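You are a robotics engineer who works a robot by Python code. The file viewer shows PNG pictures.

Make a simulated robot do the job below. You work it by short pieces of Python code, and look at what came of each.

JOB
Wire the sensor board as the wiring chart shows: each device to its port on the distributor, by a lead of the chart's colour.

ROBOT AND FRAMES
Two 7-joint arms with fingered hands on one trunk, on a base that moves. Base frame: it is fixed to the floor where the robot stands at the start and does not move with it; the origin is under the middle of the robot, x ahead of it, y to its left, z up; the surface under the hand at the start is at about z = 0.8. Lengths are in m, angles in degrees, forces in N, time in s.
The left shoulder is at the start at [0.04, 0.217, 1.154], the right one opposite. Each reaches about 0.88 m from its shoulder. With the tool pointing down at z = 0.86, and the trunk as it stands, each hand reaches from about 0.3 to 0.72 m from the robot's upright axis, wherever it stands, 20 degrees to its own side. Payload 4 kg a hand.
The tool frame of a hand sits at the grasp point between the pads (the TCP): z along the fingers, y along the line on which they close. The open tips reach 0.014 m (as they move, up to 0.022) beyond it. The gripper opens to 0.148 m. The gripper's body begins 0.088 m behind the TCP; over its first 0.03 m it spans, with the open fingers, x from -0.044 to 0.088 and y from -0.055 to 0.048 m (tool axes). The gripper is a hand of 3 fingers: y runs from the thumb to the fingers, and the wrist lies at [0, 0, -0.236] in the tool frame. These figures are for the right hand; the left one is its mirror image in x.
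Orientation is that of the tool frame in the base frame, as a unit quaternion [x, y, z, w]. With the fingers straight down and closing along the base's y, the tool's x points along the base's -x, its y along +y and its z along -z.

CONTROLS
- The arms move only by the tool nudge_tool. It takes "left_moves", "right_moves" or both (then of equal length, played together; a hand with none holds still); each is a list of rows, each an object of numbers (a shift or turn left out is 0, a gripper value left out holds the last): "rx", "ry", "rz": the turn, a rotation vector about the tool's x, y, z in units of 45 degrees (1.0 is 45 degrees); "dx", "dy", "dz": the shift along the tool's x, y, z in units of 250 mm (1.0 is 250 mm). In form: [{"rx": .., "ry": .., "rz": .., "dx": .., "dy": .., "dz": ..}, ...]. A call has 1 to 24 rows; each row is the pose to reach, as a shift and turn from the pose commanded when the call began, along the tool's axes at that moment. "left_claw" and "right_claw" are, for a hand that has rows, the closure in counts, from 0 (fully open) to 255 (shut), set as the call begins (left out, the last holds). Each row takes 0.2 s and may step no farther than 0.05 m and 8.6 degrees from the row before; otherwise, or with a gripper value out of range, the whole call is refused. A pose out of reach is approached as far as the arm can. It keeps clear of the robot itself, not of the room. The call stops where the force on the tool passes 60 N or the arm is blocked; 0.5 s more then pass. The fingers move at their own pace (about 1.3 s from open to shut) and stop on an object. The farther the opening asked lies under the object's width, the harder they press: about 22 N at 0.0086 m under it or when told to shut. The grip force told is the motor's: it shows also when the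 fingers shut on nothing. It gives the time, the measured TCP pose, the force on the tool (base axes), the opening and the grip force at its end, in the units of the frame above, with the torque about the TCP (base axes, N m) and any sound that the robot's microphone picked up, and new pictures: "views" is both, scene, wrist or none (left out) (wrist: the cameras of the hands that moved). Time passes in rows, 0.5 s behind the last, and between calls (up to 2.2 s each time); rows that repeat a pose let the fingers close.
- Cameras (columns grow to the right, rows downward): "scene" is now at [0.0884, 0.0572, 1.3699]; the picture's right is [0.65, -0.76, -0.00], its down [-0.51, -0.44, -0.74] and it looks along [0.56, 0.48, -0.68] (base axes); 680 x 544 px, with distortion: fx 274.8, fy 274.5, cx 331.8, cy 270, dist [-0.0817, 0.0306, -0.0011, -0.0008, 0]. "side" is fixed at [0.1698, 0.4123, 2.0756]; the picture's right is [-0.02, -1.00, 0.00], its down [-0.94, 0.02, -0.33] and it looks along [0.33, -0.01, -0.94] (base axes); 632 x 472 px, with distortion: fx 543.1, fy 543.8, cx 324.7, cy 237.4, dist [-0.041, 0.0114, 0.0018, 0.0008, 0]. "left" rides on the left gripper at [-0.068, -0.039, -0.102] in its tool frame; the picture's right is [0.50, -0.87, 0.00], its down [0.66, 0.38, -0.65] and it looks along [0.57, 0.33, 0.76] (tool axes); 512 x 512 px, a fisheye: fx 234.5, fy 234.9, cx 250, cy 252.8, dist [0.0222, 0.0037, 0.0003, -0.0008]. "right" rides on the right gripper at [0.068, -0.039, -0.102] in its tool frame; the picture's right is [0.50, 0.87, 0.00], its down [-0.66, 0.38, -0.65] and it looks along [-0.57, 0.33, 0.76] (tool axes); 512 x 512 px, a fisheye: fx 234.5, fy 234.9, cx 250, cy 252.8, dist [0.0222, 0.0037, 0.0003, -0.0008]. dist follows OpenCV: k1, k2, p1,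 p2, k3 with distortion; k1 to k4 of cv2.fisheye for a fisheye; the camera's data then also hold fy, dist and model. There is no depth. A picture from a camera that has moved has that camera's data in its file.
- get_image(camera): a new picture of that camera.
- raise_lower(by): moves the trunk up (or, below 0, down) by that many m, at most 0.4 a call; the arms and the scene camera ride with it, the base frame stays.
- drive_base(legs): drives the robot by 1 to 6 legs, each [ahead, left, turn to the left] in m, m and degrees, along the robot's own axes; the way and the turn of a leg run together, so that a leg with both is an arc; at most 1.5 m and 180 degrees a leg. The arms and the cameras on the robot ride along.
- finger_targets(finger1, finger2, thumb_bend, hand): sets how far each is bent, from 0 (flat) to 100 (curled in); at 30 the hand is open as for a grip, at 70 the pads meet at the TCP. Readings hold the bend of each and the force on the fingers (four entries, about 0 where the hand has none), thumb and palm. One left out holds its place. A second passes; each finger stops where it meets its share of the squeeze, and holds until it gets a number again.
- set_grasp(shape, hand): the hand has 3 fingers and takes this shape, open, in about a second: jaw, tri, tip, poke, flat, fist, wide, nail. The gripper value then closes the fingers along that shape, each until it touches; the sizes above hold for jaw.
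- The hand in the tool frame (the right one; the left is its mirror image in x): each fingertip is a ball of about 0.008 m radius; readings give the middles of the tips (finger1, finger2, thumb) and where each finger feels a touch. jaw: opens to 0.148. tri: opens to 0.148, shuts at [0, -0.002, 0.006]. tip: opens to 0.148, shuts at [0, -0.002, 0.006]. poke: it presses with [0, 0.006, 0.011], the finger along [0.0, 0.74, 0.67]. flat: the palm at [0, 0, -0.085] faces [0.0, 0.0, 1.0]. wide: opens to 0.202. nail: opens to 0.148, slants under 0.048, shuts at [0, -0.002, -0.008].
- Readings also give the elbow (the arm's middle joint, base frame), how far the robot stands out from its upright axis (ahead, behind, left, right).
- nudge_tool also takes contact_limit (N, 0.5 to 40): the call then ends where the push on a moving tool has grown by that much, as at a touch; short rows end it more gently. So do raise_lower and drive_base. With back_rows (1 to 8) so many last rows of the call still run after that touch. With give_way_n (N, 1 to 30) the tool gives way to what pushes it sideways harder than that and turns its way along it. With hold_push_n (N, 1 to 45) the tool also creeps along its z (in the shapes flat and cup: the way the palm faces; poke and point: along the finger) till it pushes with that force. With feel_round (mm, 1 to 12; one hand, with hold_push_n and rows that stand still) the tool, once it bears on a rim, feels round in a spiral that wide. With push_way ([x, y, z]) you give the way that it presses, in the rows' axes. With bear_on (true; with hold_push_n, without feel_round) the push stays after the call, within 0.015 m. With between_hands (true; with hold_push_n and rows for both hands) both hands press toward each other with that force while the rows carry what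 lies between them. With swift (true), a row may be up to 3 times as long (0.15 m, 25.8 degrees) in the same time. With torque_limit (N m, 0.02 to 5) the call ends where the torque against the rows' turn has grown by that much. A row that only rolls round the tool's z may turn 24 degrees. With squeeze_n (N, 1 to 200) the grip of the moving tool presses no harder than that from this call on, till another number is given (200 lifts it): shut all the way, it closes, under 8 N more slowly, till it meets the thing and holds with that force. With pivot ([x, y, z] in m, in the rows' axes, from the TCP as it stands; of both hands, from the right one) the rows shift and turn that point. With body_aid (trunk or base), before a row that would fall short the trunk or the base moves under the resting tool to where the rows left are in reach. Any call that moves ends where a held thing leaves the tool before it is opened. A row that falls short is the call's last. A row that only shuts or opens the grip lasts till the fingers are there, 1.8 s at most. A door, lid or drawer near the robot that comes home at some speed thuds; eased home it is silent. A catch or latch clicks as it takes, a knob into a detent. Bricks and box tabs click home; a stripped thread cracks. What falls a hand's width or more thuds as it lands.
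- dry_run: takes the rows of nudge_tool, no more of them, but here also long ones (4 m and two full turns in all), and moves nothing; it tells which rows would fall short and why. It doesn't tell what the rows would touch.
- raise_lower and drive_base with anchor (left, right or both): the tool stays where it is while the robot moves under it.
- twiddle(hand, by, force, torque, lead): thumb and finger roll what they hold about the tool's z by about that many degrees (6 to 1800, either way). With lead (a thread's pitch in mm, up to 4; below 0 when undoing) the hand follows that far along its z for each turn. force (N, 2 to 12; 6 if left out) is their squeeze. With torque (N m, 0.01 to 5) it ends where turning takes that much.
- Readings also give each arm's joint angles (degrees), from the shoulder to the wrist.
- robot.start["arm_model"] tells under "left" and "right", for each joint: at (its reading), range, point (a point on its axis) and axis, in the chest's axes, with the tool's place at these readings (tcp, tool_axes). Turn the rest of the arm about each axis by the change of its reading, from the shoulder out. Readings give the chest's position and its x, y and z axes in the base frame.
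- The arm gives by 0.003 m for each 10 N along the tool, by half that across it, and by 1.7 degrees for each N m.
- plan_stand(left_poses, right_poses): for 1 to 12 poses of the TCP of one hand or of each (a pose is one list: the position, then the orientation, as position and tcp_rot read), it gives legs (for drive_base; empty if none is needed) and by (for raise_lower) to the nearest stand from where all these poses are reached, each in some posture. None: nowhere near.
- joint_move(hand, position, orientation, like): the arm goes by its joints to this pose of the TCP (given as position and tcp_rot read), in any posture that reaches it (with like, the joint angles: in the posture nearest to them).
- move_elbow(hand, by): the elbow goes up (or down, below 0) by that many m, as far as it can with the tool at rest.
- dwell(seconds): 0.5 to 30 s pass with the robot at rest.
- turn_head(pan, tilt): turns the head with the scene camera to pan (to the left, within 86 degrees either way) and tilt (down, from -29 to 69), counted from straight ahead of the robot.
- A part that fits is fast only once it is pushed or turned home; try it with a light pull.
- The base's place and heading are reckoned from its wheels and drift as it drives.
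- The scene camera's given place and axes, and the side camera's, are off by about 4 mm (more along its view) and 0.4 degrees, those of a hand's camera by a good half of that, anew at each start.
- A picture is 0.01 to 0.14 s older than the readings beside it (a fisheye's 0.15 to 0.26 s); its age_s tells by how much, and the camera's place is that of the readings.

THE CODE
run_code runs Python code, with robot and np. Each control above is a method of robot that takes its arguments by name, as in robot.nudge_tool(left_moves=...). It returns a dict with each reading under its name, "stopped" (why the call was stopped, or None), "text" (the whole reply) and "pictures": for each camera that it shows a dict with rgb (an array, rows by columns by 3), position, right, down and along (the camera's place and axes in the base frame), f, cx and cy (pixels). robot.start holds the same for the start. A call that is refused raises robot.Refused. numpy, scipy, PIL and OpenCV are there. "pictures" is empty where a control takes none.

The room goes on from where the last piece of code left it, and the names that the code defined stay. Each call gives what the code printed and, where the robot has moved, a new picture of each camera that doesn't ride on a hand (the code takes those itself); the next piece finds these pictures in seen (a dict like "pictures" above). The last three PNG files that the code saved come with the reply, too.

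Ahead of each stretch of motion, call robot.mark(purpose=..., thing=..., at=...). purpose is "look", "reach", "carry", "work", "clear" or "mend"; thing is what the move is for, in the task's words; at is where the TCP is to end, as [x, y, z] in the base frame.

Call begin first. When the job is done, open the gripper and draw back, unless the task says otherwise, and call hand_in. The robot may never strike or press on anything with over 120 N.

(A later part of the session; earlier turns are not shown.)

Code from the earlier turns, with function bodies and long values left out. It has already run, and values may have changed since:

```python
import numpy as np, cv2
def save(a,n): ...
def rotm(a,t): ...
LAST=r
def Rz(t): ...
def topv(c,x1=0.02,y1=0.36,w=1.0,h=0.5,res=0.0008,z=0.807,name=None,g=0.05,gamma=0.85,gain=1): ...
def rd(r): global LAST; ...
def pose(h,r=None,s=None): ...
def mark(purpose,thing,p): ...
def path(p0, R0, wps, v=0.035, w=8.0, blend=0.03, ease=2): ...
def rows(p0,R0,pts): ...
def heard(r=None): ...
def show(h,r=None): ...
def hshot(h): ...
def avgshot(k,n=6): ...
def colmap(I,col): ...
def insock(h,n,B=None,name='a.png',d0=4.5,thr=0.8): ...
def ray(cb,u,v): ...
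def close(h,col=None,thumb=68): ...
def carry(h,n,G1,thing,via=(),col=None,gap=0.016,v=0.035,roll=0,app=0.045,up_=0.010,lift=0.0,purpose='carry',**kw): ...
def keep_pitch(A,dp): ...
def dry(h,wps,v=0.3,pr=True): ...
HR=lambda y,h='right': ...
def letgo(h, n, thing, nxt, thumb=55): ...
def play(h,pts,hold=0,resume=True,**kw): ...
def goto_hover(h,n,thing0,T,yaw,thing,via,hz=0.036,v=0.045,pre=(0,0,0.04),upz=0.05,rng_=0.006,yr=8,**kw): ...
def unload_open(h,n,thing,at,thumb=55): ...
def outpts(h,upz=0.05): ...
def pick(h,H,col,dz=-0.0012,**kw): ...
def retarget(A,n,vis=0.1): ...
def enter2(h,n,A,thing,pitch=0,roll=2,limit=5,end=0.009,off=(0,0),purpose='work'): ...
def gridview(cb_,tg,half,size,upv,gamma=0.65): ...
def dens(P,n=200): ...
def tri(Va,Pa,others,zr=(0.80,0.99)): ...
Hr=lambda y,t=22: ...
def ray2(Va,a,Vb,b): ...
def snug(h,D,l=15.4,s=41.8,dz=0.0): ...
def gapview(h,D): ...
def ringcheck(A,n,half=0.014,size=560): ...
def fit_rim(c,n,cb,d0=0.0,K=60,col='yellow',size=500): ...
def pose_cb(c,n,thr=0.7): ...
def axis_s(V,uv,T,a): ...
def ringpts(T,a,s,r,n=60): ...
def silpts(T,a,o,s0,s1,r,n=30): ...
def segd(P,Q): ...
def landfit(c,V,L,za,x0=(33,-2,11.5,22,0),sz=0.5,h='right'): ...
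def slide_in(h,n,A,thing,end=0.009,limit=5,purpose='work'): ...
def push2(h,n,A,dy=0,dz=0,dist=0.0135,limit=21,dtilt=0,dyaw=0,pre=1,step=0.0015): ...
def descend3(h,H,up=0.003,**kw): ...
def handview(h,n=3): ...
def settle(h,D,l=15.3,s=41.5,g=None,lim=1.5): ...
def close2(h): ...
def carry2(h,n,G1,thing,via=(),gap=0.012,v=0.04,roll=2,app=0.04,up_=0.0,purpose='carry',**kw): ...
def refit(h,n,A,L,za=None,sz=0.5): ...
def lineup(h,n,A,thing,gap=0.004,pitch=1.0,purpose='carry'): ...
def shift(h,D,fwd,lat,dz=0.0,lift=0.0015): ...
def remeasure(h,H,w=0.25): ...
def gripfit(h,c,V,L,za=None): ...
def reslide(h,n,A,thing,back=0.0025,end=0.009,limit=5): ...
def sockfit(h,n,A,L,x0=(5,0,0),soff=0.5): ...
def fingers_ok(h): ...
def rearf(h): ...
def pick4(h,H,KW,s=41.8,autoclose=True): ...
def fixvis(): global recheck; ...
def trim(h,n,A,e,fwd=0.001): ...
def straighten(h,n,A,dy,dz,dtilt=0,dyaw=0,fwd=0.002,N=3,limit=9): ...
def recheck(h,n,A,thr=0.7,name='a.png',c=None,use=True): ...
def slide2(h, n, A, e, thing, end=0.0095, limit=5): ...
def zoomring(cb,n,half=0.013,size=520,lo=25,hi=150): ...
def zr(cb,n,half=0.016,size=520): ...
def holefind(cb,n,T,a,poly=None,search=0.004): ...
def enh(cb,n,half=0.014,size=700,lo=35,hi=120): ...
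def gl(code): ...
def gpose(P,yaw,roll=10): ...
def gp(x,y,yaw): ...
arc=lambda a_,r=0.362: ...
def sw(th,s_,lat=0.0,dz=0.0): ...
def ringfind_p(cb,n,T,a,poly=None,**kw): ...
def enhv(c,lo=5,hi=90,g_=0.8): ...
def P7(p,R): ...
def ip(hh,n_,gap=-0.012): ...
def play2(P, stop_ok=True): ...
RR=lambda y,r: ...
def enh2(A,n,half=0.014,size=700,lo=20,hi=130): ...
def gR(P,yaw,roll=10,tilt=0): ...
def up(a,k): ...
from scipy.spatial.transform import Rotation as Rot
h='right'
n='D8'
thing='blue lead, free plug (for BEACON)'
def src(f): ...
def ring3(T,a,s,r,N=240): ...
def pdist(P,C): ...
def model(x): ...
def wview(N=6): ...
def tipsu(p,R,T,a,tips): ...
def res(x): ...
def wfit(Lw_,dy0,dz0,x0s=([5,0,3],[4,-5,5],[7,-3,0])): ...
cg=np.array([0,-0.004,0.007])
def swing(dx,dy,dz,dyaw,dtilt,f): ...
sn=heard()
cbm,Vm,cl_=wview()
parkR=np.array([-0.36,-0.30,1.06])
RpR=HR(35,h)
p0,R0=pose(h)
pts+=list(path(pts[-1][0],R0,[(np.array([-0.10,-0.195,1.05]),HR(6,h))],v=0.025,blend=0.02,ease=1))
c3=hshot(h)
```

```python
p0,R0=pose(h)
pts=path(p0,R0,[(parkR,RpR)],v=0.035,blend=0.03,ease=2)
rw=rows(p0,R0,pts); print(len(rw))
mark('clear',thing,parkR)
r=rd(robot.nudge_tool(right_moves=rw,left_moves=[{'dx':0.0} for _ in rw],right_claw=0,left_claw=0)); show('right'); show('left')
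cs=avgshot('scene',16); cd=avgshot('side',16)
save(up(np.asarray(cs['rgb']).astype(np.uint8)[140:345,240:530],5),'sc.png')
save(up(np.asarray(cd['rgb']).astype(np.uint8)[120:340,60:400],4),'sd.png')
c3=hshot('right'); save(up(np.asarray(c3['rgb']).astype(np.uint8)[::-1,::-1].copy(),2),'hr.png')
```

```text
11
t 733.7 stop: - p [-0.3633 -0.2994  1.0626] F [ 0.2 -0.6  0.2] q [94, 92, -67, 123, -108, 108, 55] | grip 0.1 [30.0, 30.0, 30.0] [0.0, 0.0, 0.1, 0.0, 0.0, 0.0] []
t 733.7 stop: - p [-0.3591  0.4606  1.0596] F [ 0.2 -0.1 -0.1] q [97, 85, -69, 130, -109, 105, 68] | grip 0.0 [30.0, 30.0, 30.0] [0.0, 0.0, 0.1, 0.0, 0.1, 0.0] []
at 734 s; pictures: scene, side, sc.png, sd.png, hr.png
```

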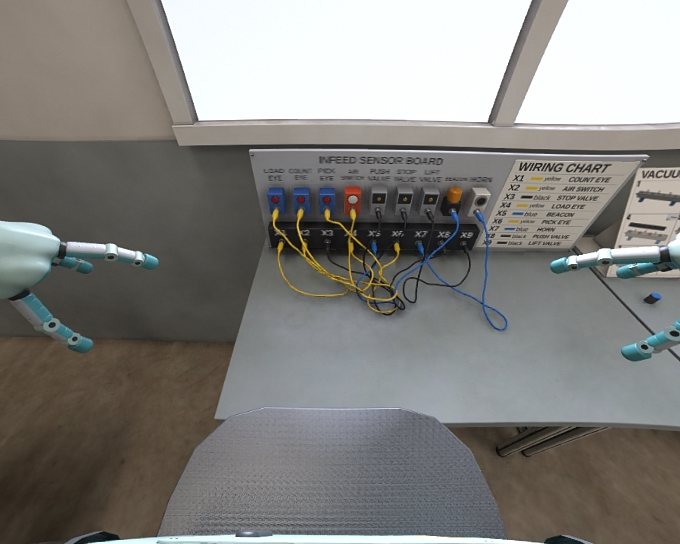

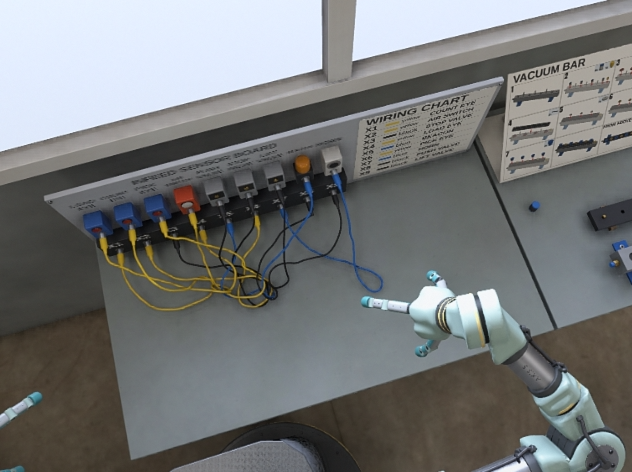

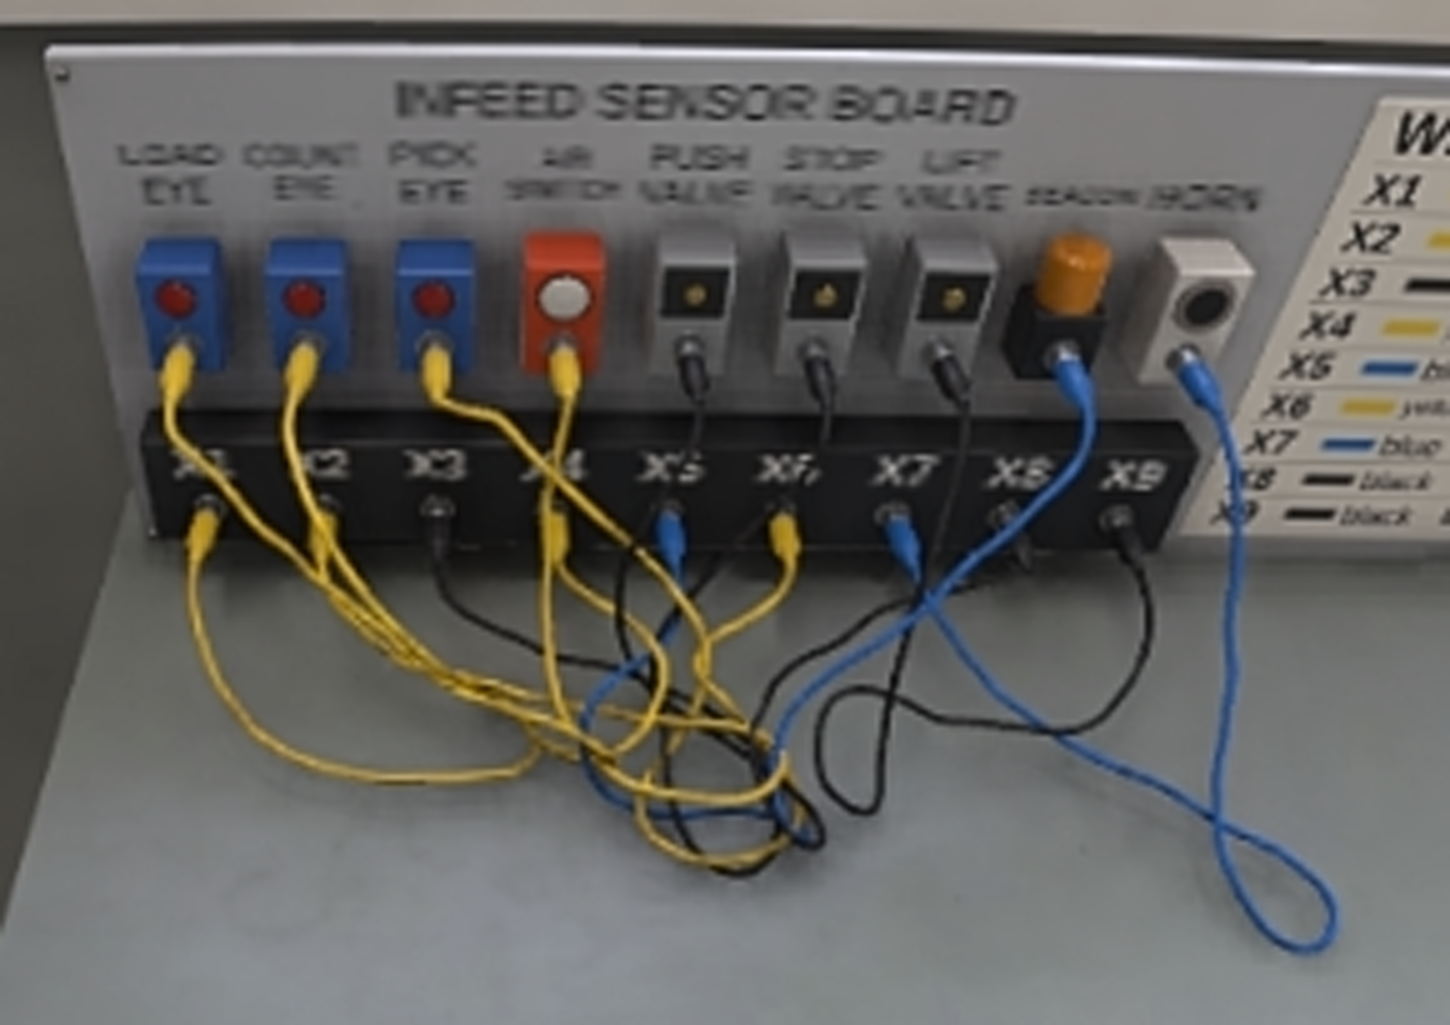

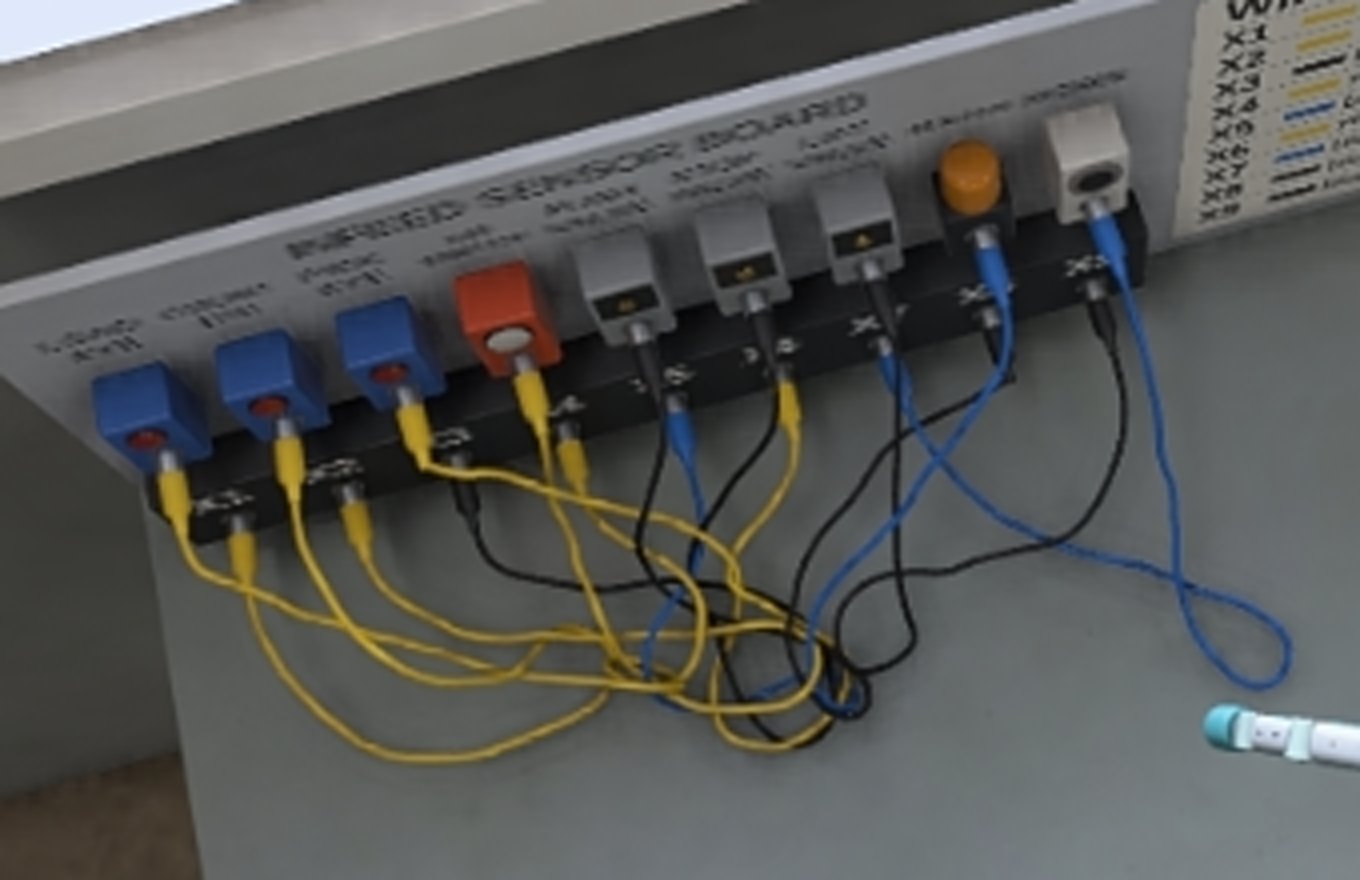

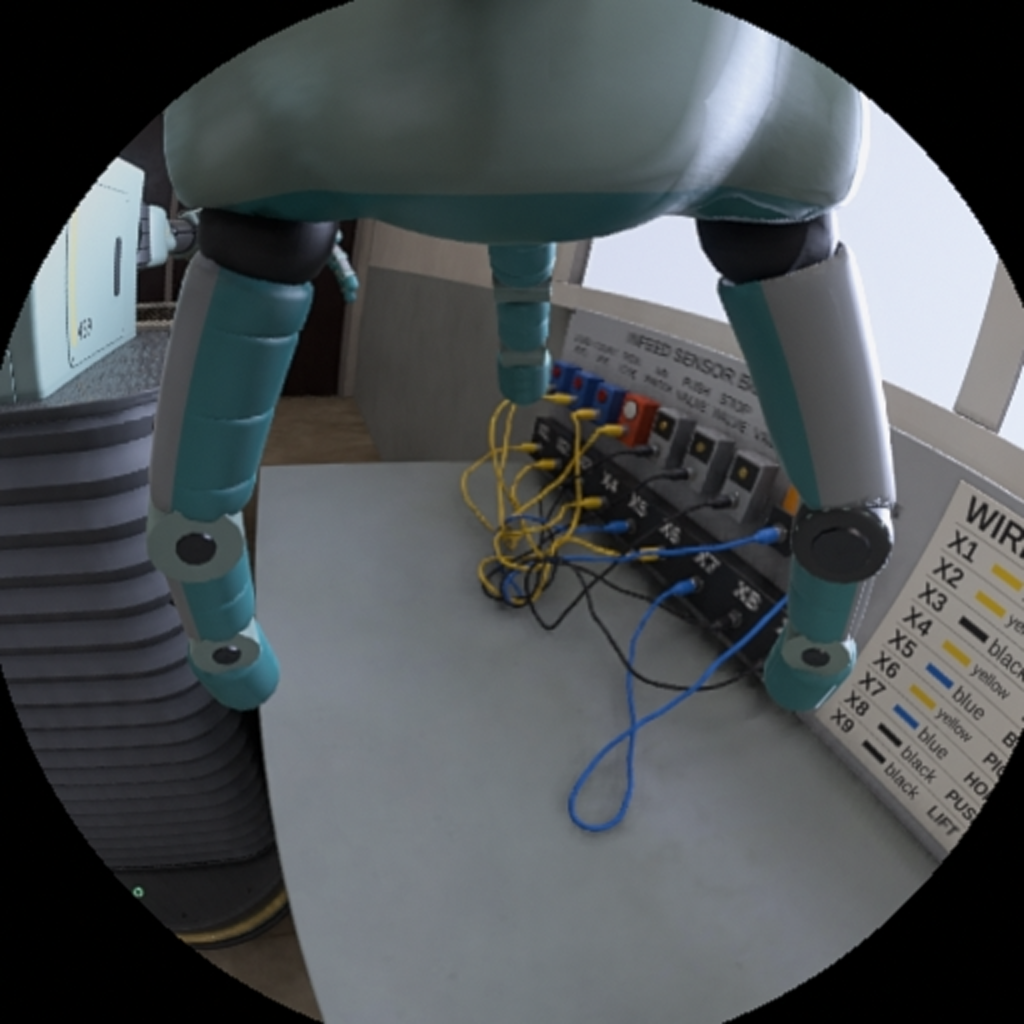

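```python
cd=avgshot('side',30); cs=avgshot('scene',30)
tD=topv(cd,x1=0.03,y1=0.32,w=0.64,h=0.11,res=0.0004,z=0.971,g=1.0,gamma=0.6)
tX=topv(cd,x1=0.03,y1=0.32,w=0.64,h=0.11,res=0.0004,z=0.861,g=1.0,gamma=0.6)
im=np.vstack([tD,tX]).copy()
save(im,'rows.png')
save(up(np.asarray(cs['rgb']).astype(np.uint8)[155:255,475:650],7),'chart.png')
t=topv(cd,x1=0.0,y1=0.32,w=0.52,h=0.27,res=0.00035,z=0.82,g=1.0,gamma=0.65,name='tv.png')
```

```text
at 734 s; pictures: rows.png, chart.png, tv.png
```

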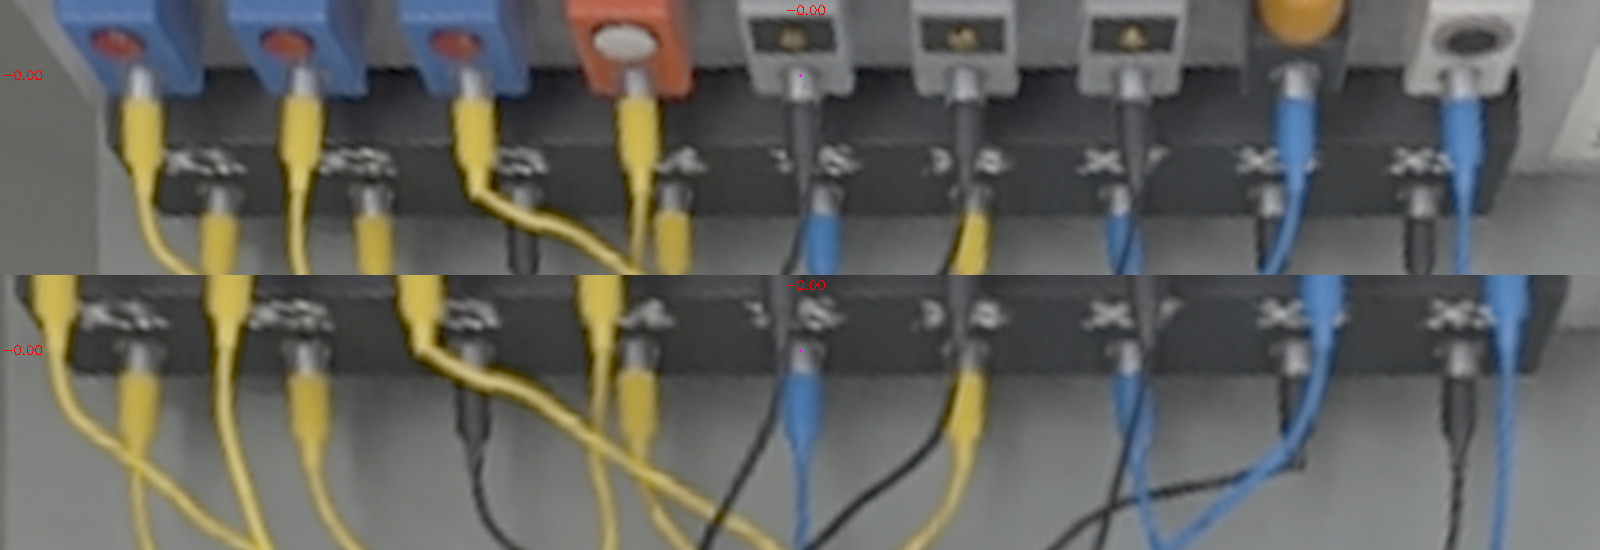

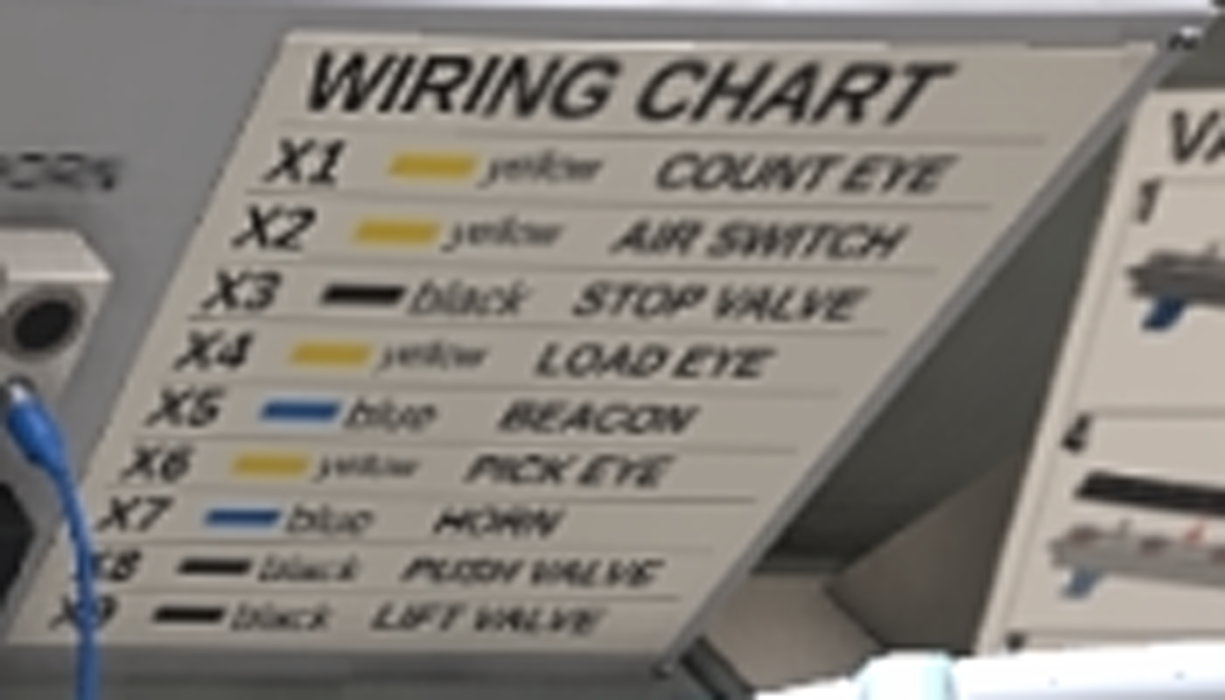

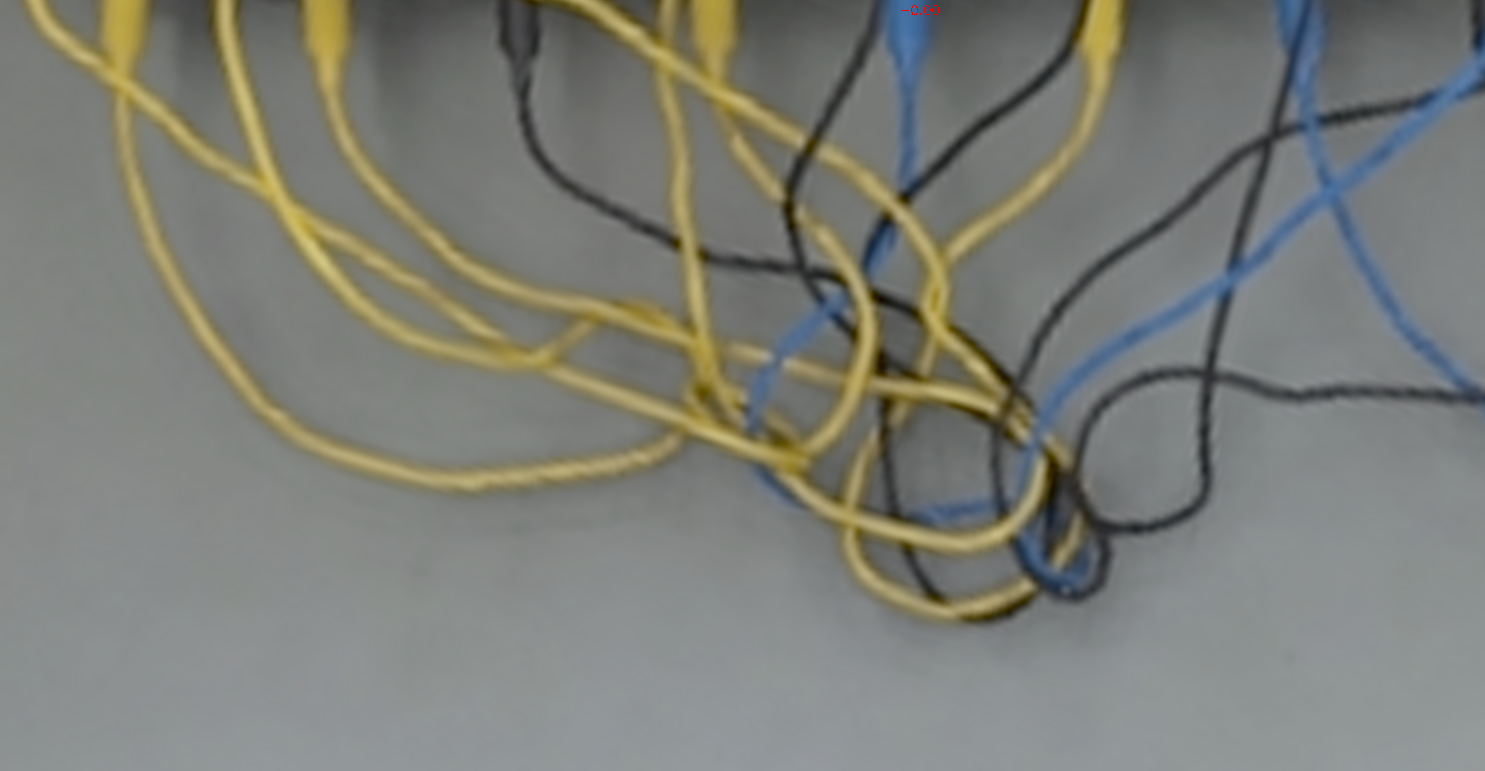

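Request:
hand_in()

```text
Handed in.
```

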